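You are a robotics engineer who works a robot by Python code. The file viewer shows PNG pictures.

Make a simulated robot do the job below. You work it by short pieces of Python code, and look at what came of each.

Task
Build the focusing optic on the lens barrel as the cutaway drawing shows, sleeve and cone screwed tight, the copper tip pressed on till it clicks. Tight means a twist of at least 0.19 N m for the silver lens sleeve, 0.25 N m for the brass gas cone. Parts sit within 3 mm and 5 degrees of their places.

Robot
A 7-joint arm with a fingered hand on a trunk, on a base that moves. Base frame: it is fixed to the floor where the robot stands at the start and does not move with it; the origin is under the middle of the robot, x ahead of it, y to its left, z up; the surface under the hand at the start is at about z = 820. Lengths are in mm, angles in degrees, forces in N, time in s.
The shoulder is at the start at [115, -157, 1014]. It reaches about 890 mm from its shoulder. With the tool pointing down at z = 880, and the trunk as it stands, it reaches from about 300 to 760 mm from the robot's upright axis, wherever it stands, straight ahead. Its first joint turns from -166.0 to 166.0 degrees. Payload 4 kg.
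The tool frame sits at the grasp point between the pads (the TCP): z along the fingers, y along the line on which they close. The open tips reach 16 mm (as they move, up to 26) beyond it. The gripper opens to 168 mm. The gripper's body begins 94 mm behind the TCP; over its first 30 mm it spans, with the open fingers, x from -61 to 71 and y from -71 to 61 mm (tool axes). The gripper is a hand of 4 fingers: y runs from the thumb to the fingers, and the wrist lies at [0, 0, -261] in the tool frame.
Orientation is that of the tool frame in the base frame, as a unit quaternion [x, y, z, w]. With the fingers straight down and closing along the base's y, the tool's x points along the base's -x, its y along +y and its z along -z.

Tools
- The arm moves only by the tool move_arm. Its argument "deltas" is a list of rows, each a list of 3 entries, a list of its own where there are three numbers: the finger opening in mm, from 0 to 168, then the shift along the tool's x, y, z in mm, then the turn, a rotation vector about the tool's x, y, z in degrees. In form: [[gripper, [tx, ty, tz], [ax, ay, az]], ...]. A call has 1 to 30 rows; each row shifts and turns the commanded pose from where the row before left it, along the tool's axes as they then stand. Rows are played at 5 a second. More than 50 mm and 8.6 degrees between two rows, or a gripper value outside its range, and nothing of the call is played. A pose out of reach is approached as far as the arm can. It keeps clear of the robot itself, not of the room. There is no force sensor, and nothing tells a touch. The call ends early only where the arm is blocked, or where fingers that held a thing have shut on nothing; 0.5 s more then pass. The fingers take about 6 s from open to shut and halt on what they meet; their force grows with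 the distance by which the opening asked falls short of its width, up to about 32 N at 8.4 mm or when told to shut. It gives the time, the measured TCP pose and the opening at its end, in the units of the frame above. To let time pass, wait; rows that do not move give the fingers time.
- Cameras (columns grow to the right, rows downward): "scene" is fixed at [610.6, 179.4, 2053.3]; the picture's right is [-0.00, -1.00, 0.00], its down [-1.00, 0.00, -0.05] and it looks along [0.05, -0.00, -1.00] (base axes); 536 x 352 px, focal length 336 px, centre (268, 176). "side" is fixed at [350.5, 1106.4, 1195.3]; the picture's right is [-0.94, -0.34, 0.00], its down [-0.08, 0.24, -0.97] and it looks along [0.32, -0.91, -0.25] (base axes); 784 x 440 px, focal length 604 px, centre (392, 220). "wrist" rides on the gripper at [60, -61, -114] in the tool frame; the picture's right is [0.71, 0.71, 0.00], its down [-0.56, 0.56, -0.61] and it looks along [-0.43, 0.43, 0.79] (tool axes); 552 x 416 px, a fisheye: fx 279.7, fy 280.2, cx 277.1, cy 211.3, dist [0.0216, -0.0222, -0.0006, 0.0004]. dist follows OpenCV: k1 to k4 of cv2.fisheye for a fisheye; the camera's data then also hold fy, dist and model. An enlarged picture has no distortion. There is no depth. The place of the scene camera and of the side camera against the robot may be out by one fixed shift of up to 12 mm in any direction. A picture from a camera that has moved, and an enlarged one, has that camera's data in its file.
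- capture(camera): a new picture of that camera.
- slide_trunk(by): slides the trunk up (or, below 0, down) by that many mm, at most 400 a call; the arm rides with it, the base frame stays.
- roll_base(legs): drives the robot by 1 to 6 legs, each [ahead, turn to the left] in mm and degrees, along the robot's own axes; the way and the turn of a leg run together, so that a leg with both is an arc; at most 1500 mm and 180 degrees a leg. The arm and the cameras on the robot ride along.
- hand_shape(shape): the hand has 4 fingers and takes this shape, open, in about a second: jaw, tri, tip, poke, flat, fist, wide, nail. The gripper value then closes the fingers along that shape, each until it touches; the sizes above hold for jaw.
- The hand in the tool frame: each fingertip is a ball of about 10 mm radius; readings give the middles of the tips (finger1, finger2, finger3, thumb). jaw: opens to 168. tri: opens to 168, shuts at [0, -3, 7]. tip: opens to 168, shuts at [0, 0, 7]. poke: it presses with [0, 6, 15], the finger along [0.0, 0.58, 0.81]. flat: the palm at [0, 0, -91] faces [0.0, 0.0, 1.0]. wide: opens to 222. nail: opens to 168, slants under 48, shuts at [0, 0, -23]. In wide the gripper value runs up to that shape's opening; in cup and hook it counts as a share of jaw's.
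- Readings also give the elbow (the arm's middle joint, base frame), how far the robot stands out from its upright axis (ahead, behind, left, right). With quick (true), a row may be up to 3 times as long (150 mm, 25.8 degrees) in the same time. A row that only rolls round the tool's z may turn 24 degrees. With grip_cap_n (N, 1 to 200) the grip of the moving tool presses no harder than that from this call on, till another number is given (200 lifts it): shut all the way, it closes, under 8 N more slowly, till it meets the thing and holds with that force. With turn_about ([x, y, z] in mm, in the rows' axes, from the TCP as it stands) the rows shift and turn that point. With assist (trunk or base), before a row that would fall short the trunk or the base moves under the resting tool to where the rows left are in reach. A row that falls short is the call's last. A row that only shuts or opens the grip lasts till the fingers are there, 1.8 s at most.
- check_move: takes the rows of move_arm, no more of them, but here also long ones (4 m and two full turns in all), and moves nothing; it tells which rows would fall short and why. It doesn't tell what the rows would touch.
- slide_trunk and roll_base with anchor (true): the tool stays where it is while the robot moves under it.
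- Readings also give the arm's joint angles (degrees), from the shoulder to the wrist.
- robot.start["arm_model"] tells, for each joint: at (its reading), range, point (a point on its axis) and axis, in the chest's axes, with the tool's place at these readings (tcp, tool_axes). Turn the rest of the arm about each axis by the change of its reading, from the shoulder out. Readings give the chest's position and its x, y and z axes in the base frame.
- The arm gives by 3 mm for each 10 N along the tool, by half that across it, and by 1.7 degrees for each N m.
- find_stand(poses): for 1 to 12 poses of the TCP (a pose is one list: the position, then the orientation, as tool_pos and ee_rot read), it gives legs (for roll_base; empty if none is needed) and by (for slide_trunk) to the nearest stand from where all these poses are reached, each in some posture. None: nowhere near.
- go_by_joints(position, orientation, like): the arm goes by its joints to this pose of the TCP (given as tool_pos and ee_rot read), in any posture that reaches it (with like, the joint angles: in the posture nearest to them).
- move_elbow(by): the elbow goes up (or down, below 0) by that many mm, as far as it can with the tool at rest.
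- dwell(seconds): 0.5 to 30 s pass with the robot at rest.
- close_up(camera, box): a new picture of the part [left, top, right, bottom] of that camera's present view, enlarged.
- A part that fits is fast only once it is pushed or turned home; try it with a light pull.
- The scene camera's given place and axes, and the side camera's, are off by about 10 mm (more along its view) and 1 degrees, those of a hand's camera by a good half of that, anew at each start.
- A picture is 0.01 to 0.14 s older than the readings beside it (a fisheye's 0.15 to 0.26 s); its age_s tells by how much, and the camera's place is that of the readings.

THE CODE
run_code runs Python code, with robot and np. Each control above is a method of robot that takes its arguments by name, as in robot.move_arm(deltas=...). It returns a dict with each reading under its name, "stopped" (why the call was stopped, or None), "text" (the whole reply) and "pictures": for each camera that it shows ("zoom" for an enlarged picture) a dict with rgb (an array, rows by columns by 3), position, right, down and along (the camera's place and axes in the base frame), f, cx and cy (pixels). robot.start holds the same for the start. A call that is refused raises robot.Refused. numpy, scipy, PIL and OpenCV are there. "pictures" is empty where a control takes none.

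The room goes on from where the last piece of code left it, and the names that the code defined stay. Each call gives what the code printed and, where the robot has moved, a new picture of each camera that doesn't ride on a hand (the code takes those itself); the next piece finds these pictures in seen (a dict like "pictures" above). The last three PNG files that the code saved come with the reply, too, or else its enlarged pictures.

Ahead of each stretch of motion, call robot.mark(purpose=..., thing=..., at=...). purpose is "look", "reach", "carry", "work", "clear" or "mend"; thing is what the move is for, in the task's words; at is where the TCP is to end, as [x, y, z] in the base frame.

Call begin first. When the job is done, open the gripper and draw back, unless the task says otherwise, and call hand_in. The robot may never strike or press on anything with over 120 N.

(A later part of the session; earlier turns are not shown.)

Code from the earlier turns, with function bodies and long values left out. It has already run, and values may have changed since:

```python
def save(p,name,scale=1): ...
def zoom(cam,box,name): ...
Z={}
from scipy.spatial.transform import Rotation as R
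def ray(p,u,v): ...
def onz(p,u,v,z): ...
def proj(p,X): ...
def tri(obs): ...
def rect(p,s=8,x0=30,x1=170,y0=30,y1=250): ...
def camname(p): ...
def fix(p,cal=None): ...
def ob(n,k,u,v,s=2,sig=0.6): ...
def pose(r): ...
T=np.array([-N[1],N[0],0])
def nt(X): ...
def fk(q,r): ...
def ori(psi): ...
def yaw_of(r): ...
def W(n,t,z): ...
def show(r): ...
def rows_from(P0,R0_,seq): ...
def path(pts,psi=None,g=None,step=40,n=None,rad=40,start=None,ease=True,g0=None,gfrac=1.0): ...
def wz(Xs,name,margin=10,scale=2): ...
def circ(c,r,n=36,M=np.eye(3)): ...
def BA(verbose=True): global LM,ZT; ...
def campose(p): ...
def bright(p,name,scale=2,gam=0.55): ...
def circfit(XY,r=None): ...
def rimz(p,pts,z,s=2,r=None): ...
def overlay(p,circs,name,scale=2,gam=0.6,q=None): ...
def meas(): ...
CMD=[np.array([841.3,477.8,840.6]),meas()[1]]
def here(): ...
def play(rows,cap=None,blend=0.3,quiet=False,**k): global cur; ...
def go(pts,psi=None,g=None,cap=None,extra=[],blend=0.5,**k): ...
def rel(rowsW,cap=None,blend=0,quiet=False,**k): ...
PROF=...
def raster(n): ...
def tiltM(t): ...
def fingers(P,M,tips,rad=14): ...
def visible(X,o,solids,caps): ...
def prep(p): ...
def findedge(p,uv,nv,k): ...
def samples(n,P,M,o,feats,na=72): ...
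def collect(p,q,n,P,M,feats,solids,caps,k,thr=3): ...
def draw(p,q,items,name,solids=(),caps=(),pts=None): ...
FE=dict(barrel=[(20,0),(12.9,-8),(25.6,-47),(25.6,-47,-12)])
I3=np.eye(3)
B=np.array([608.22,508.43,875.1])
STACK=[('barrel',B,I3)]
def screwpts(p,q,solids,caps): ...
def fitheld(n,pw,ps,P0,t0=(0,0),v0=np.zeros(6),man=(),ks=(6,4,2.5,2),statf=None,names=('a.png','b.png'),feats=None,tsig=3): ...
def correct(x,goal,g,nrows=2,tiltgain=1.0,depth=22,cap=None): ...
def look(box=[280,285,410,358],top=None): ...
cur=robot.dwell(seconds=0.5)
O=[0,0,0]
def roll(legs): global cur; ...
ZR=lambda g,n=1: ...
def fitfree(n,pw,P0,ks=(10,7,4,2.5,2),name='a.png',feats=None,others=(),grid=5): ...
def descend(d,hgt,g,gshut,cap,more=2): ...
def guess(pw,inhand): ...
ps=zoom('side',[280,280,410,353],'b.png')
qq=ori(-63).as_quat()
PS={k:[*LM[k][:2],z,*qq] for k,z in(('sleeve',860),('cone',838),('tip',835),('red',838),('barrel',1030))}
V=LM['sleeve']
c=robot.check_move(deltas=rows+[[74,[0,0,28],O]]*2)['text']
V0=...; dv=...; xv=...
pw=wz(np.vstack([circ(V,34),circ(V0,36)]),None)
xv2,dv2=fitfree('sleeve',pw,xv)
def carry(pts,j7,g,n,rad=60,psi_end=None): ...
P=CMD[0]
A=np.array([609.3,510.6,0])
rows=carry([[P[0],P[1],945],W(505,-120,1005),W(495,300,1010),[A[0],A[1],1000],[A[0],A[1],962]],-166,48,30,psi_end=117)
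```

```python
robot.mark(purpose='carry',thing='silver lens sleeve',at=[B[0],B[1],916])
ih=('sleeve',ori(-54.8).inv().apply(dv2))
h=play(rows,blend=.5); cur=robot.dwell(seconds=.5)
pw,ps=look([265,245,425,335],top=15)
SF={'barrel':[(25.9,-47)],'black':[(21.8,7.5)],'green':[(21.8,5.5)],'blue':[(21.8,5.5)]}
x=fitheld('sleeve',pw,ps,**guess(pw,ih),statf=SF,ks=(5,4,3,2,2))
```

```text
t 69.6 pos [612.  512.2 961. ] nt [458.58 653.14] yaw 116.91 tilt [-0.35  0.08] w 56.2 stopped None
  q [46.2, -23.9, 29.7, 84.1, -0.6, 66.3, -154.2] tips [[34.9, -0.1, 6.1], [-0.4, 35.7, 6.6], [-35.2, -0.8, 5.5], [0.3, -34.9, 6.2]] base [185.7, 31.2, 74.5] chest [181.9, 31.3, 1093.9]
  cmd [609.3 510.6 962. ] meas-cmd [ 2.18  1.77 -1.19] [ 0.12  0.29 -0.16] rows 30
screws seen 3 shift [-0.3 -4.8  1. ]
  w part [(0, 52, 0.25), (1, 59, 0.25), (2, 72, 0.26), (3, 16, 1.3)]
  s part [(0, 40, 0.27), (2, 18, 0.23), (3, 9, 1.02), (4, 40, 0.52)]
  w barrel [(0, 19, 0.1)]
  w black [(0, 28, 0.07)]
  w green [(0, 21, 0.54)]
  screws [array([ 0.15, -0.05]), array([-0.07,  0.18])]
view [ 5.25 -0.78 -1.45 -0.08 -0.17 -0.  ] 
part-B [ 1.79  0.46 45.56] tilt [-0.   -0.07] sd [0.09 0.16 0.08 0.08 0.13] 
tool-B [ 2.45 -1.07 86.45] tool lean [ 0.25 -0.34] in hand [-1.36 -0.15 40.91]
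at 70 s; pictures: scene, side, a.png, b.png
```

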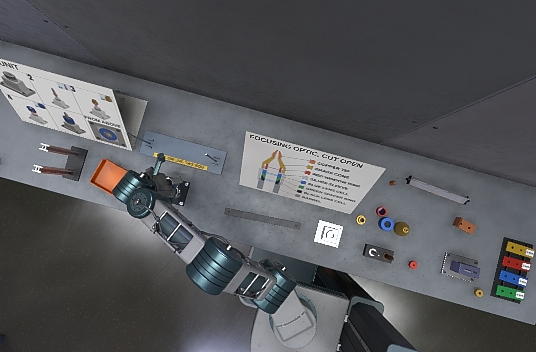

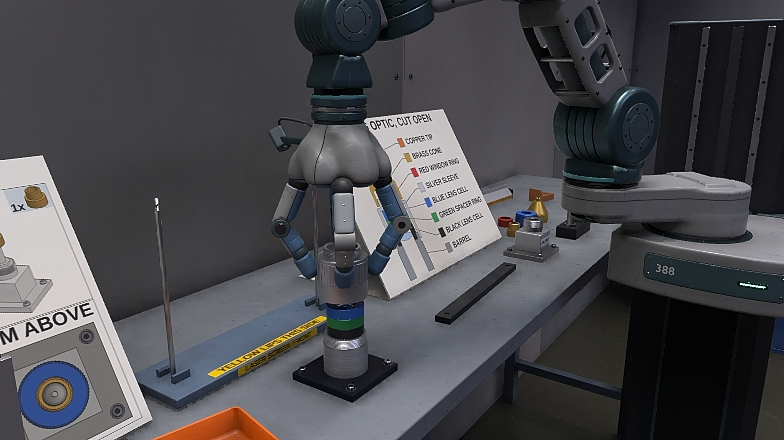

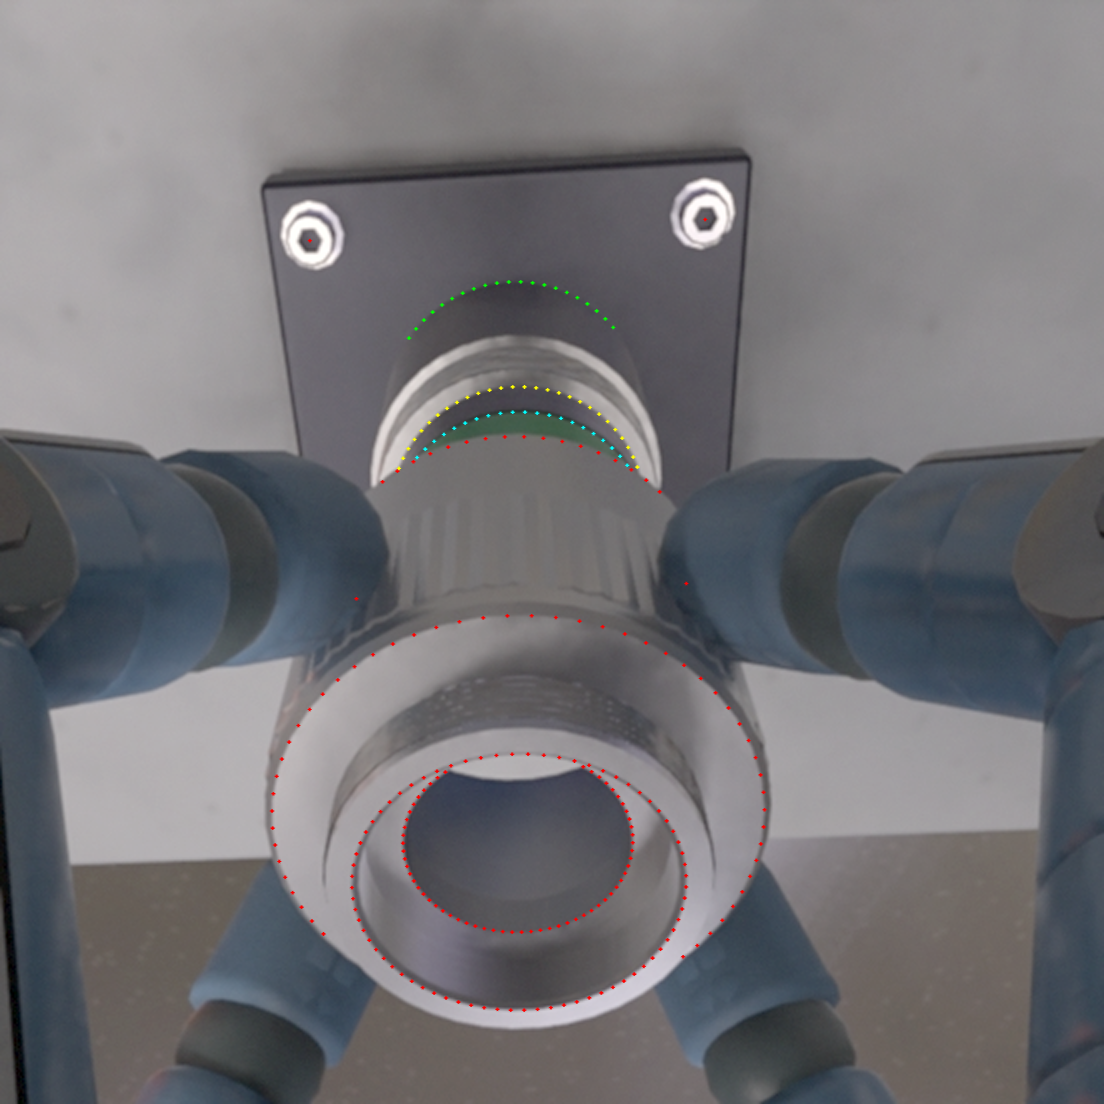

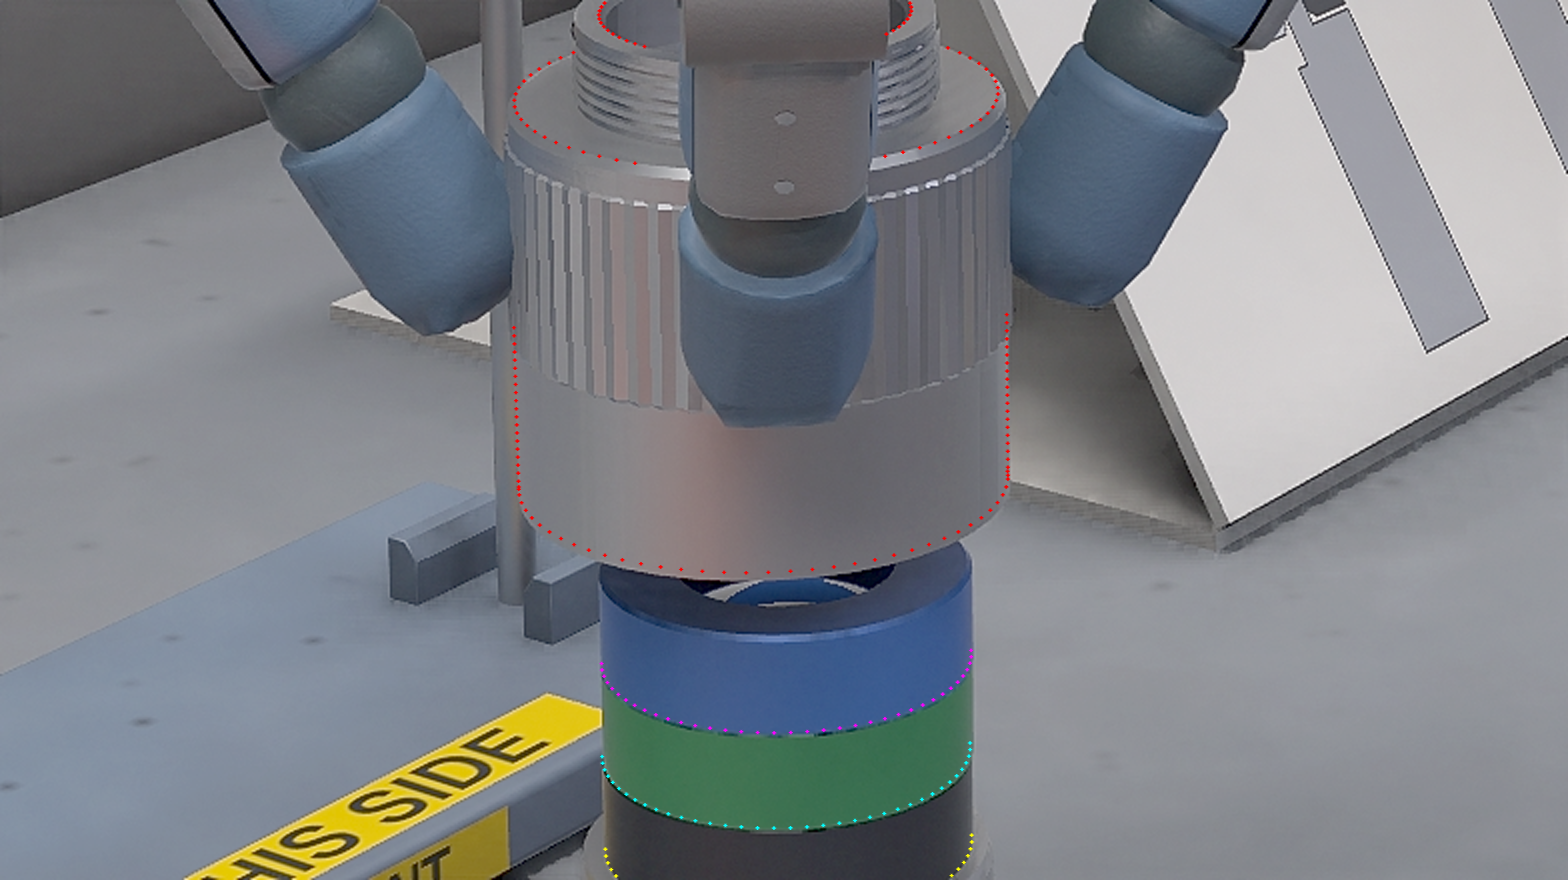

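```python
FE['sleeve']=[(27.8,48),(12.9,50),(17.9,58),(28.7,0),(28.7,0,22)]
PROF['sleeve'][1:3]=[(28.7,0),(28.7,47)]
h=rel([[48,[-1.8,-.5,-3]],[48,[0,0,-6]],[48,[0,0,-9]],[48,[0,0,-10]],[48,[0,0,-9]],[48,[0,0,-4.5]],[48,O],[48,O]])
pw,ps=look([265,272,425,362],top=15); ih=('sleeve',np.array([-1.36,-.15,40.9]))
SF={'barrel':[(25.9,-47),(26,-12)]}
x=fitheld('sleeve',pw,ps,**guess(pw,ih),statf=SF,ks=(5,4,3,2,2))
```

```text
t 72.2 pos [611.  510.6 918.7] nt [458.03 651.34] yaw 116.91 tilt [-0.35  0.08] w 56.2 stopped None
  q [46.8, -24.7, 32.7, 88.2, -0.5, 59.1, -154.1] tips [[34.9, -0.1, 6.1], [-0.4, 35.7, 6.6], [-35.2, -0.8, 5.5], [0.3, -34.9, 6.2]] base [185.7, 31.2, 74.5] chest [181.9, 31.4, 1093.9]
  cmd [608.59 510.99 919.9 ] meas-cmd [ 1.74 -0.47 -2.02] [ 0.04  0.14 -0.03] rows 8
screws seen 2 shift [-0.6 -3.9  2. ]
  w part [(0, 52, 0.12), (1, 59, 0.28), (2, 72, 0.25), (3, 12, 0.37)]
  s part [(0, 37, 0.71), (2, 27, 0.25), (3, 36, 0.63), (4, 42, 0.24)]
  w barrel [(0, 17, 0.17), (1, 20, 0.21)]
  screws [array([ 0.21, -0.34]), array([-0.3,  0.1])]
view [ 4.38  0.53 -2.21 -0.06 -0.17  0.07] 
part-B [ 0.2  -0.36  3.1 ] tilt [ 0.08 -0.17] sd [0.07 0.13 0.08 0.08 0.13] 
tool-B [ 0.98 -2.01 44.11] tool lean [ 0.24 -0.22] in hand [-1.6  -0.13 41.02]
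at 72 s; pictures: scene, side, a.png, b.png
```

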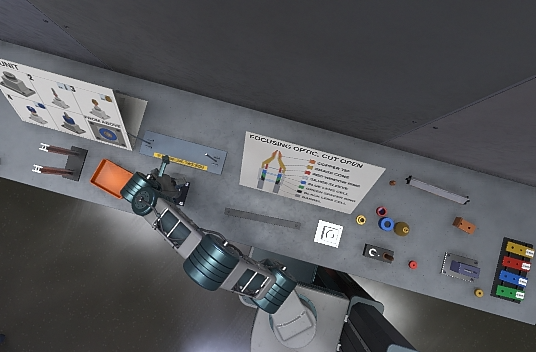

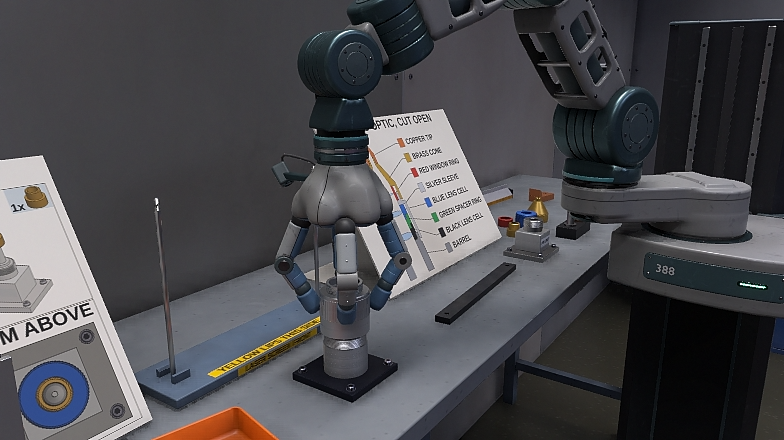

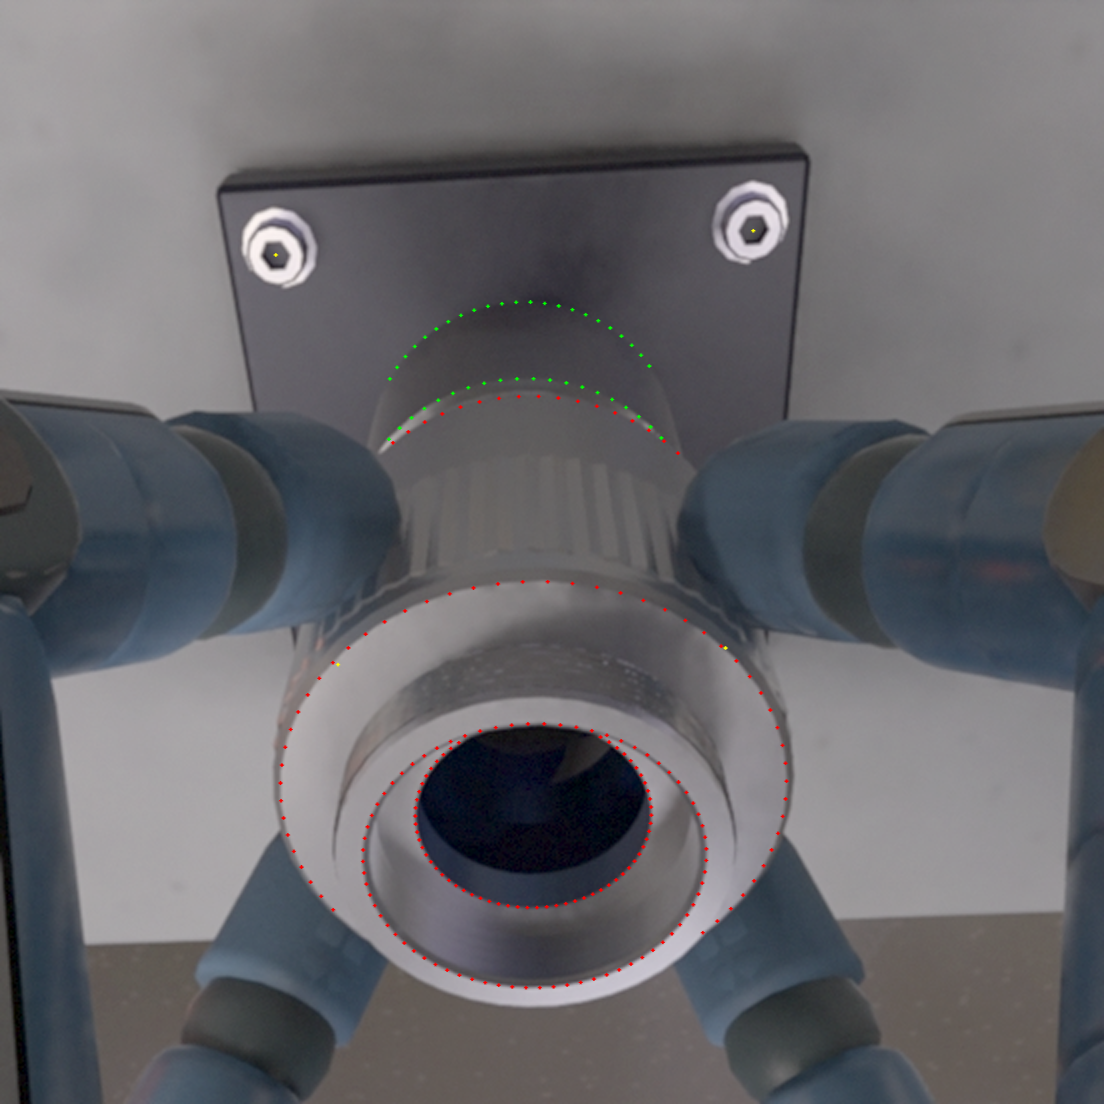

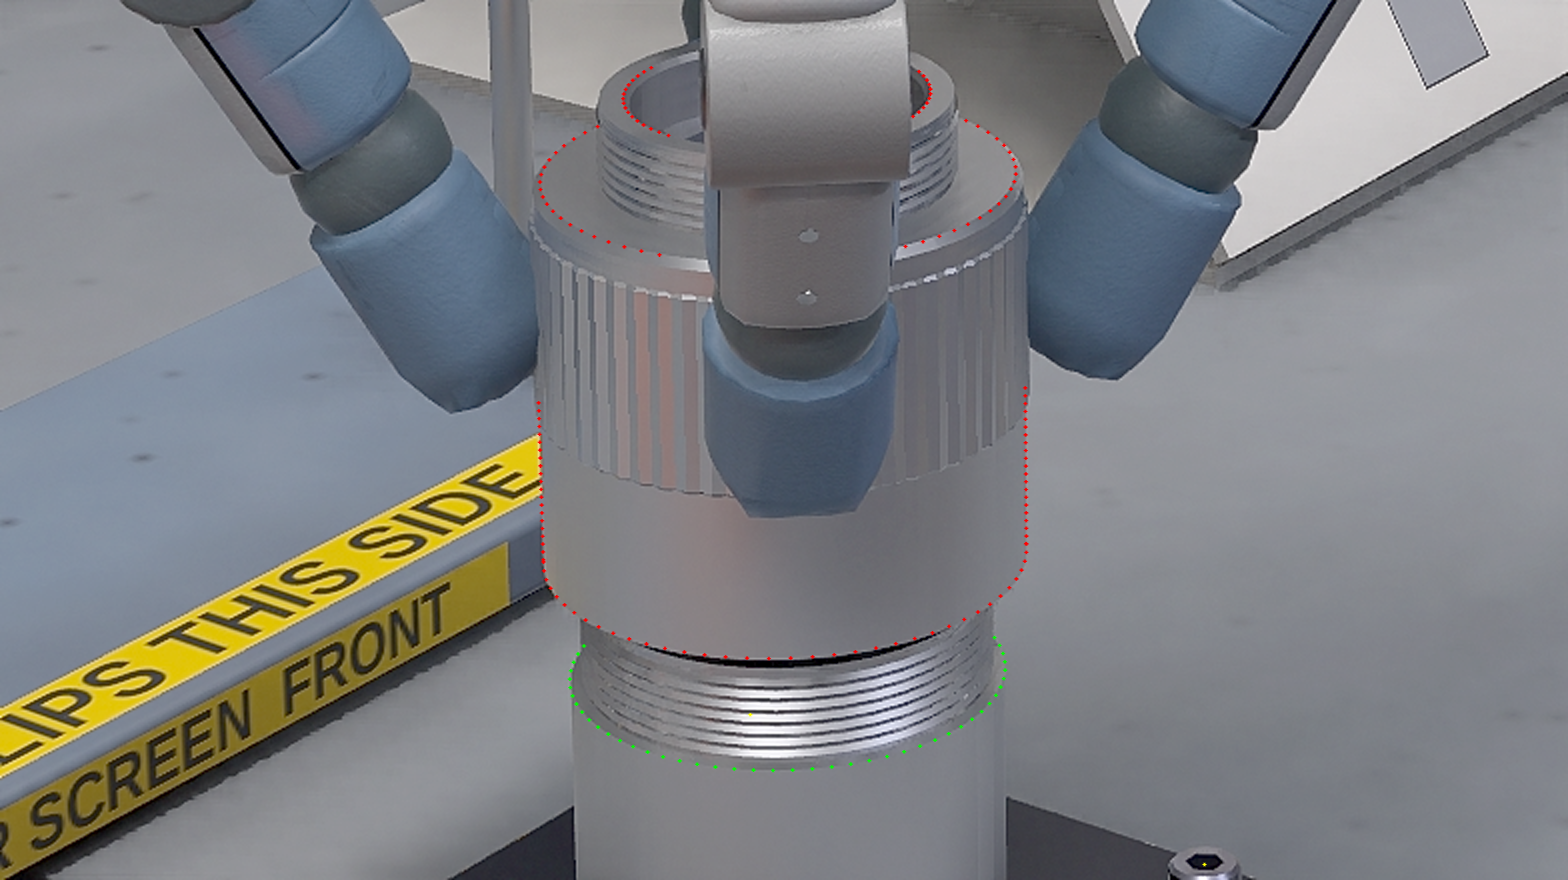

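```python
h=rel([[48,[-.2,.4,-1.5]],[48,[0,0,-2]],[48,[0,0,-2]],[48,O],[48,O]])
pw,ps=look([265,272,425,362],top=15); ih=('sleeve',np.array([-1.5,-.15,40.9]))
x=fitheld('sleeve',pw,ps,**guess(pw,ih),statf=SF,ks=(5,4,3,2,2))
```

```text
t 73.7 pos [610.5 512.6 912.5] nt [457.03 653.14] yaw 116.91 tilt [-0.2   0.12] w 56.3 stopped None
  q [46.8, -24.8, 33.1, 88.8, -0.5, 58.2, -154.0] tips [[34.9, -0.1, 6.1], [-0.4, 35.7, 6.6], [-36.0, 0.0, 4.6], [0.3, -34.9, 6.2]] base [185.7, 31.2, 74.5] chest [182.0, 31.4, 1093.9]
  cmd [608.39 511.39 914.4 ] meas-cmd [ 1.22  0.33 -1.82] [ 0.02  0.03 -0.11] rows 5
screws seen 2 shift [-0.3 -3.9  1. ]
  w part [(0, 52, 0.22), (1, 59, 0.27), (2, 72, 0.24), (3, 16, 0.44)]
  s part [(0, 37, 0.74), (2, 20, 0.27), (3, 35, 0.48), (4, 42, 0.16)]
  w barrel [(0, 15, 0.07), (1, 15, 0.22)]
  screws [array([ 0.01, -0.25]), array([-0.25,  0.14])]
view [ 4.56 -0.38 -1.38 -0.09 -0.19 -0.05] 
part-B [-0.29 -0.15 -2.45] tilt [-0.18 -0.41] sd [0.06 0.12 0.08 0.09 0.14] 
tool-B [ 0.13 -1.74 38.55] tool lean [ 0.19 -0.25] in hand [-1.39 -0.38 40.99]
at 74 s; pictures: scene, side, a.png, b.png
```

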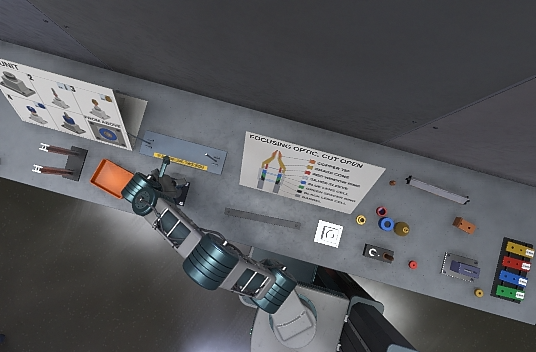

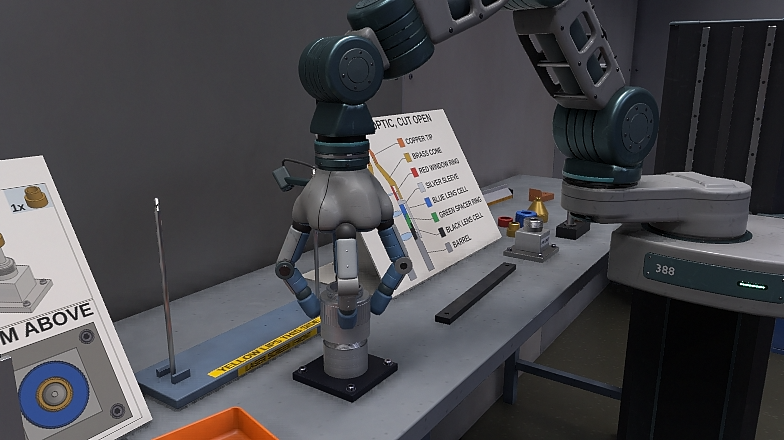

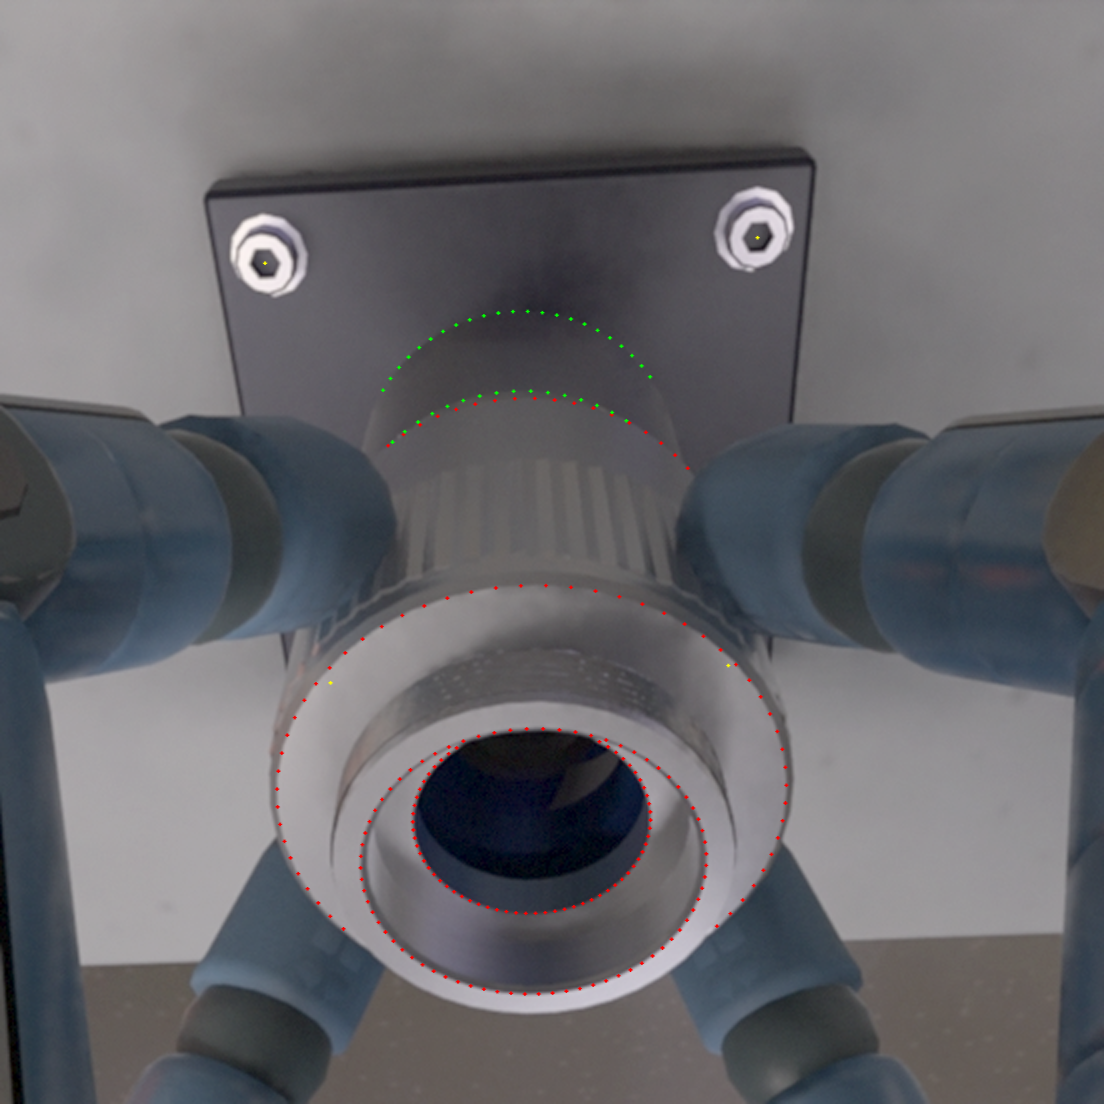

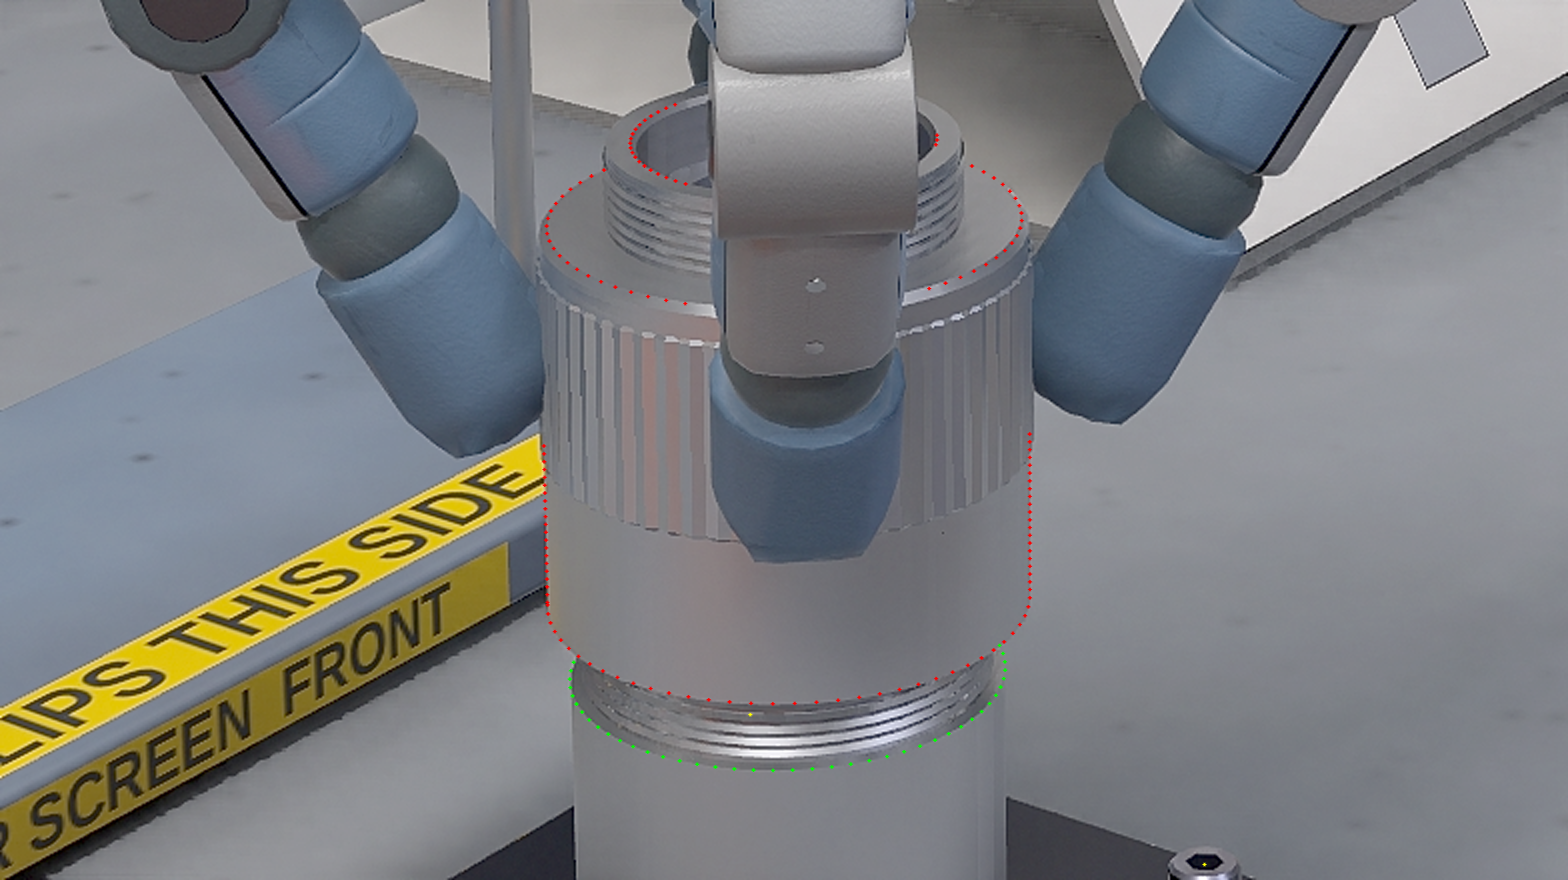

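```python
h=rel([[48,[.2,.2,-1.5]],[48,[0,0,-1.7]],[48,O],[48,O]])
pw,ps=look([265,272,425,362],top=15)
x=fitheld('sleeve',pw,ps,**guess(pw,ih),statf=SF,ks=(5,4,3,2,2))
```

```text
t 75.0 pos [609.9 512.5 912.8] nt [456.47 652.89] yaw 116.91 tilt [-0.16 -0.04] w 56.5 stopped None
  q [46.7, -24.8, 33.4, 88.6, -0.3, 58.1, -154.0] tips [[34.9, -0.1, 6.1], [-0.4, 35.7, 6.6], [-36.0, 0.0, 4.6], [0.3, -34.9, 6.2]] base [185.7, 31.2, 74.5] chest [182.0, 31.2, 1093.9]
  cmd [608.59 511.59 911.2 ] meas-cmd [1.16 0.09 0.79] [-0.06 -0.01 -0.09] rows 4
screws seen 2 shift [-0.9 -3.6  1. ]
  w part [(0, 53, 0.24), (1, 59, 0.25), (2, 72, 0.25), (3, 17, 0.27)]
  s part [(0, 39, 0.75), (2, 20, 0.25), (3, 37, 0.49), (4, 42, 0.13)]
  w barrel [(0, 15, 0.01), (1, 10, 0.37)]
  screws [array([ 0.06, -0.33]), array([-0.22,  0.06])]
view [ 4.44  0.21 -1.11 -0.09 -0.2  -0.01] 
part-B [ 0.11  0.01 -3.47] tilt [-0.19 -0.07] sd [0.06 0.11 0.08 0.09 0.13] 
tool-B [ 0.47 -1.41 37.21] tool lean [ 0.16 -0.22] in hand [-1.23 -0.34 40.68]
at 75 s; pictures: scene, side, a.png, b.png
```

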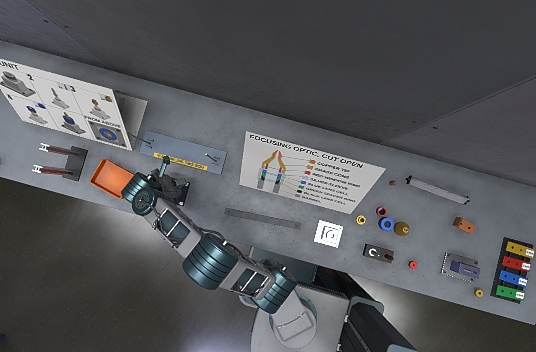

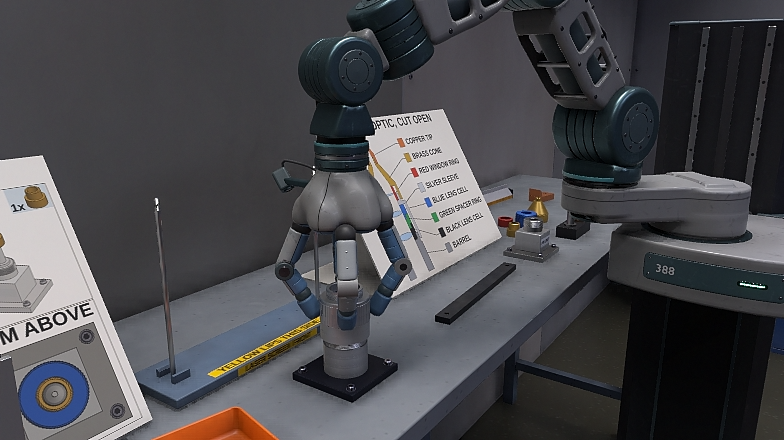

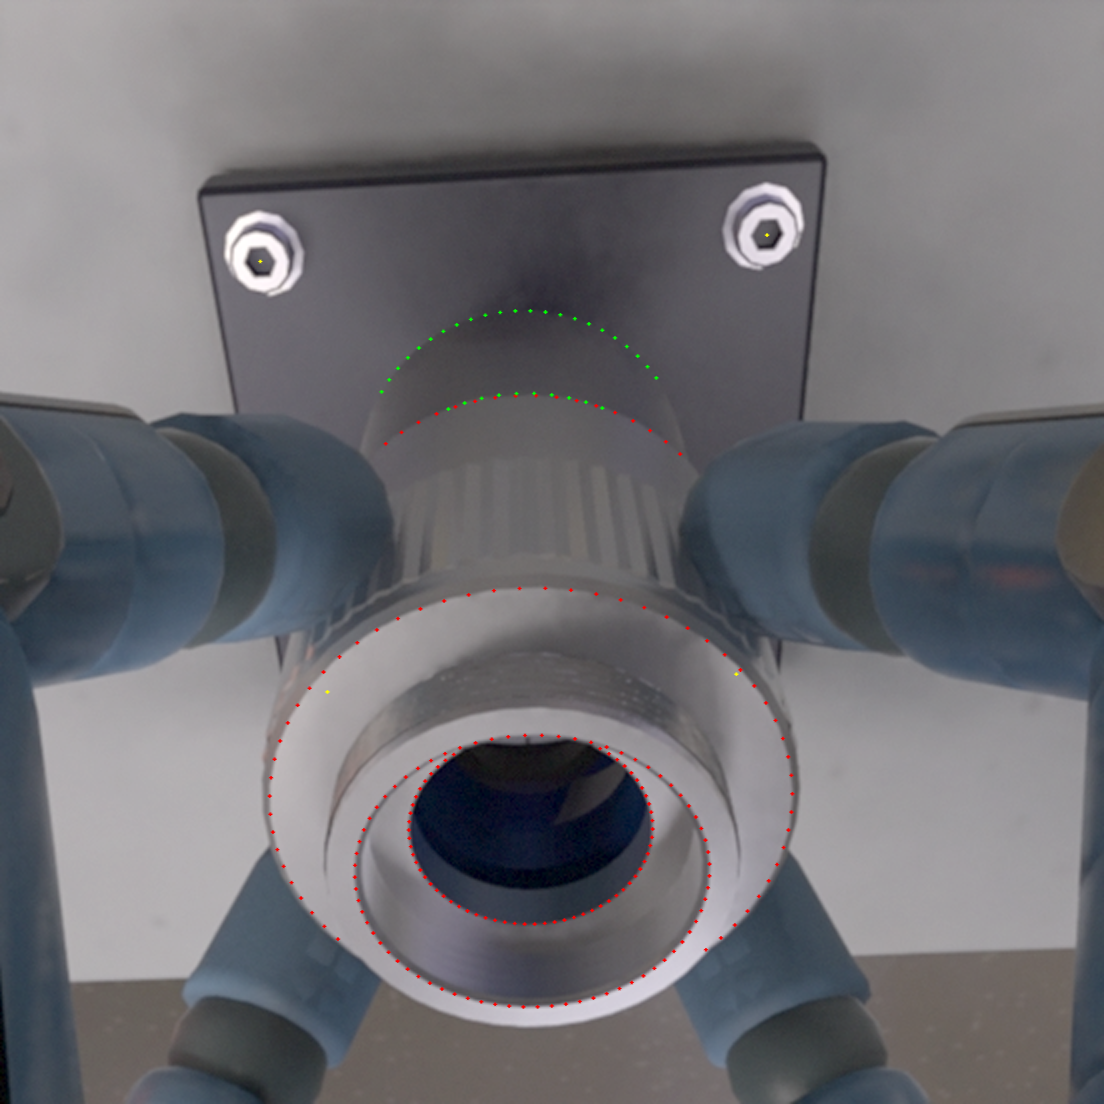

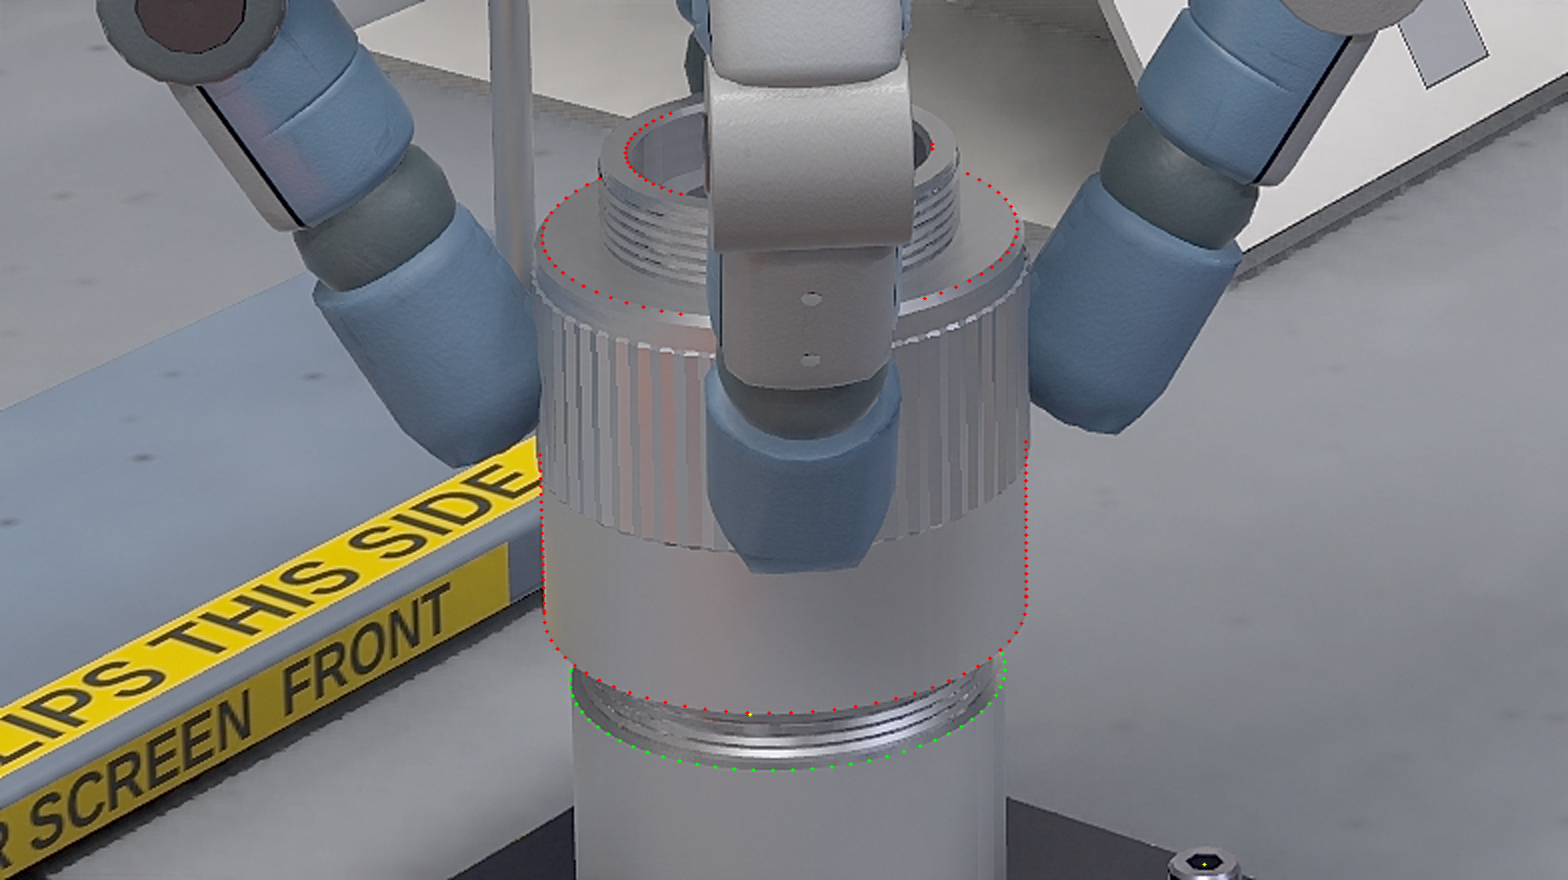

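```python
robot.mark(purpose='work',thing='silver lens sleeve',at=[B[0],B[1],908])
def turn(deg,g,step=22.5,settle=2):
    n=int(np.ceil(abs(deg)/step-1e-9)); return [[g,O,[0,0,deg/n]]]*n+ZR(g,settle)
def knurl(name=None):
    z=robot.close_up(camera='wrist',box=[236,115,336,215])['pictures']['zoom']; z['rd']=cur
    if name: bright(z,name)
    return z
K0=knurl()
h=play(turn(180,48),blend=0)
pw,ps=look([265,272,425,362],top=15)
x=fitheld('sleeve',pw,ps,**guess(pw,ih),statf=SF,ks=(5,4,3,2,2)); K1=knurl()
save({'rgb':np.hstack([K0['rgb'],K1['rgb']])},'c.png',1.3)
```

```text
t 77.5 pos [609.9 512.5 910.7] nt [456.47 652.89] yaw -63.34 tilt [-0.04  0.16] w 56.7 stopped None
  q [23.9, 6.6, 31.3, 92.2, -0.2, 56.4, 17.4] tips [[34.9, -0.1, 6.1], [-0.4, 35.7, 6.6], [-36.0, 0.0, 4.6], [0.3, -34.9, 6.2]] base [185.7, 31.2, 74.5] chest [181.8, 31.3, 1093.9]
  cmd [608.59 511.59 911.2 ] meas-cmd [ 1.02  0.89 -0.67] [ 0.1  -0.07 -0.24] rows 10
screws seen 2 shift [-1.8 -3.3  1. ]
  w part [(0, 49, 0.26), (1, 59, 0.25), (2, 68, 0.25), (3, 16, 0.26)]
  s part [(0, 38, 0.46), (2, 18, 0.25), (3, 37, 0.51), (4, 42, 0.25)]
  w barrel [(0, 23, 0.13), (1, 7, 0.28)]
  screws [array([-0.17, -0.24]), array([ 0.09, -0.15])]
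view [-3.42  0.08 -1.02 -0.01 -0.02 -0.1 ] 
part-B [ 0.03  0.07 -4.3 ] tilt [ 0.12 -0.41] sd [0.07 0.15 0.11 0.08 0.13] 
tool-B [-0.51  0.9  36.14] tool lean [ 0.12 -0.08] in hand [-1.07  0.15 40.44]
at 77 s; pictures: scene, side, a.png, b.png, c.png
```

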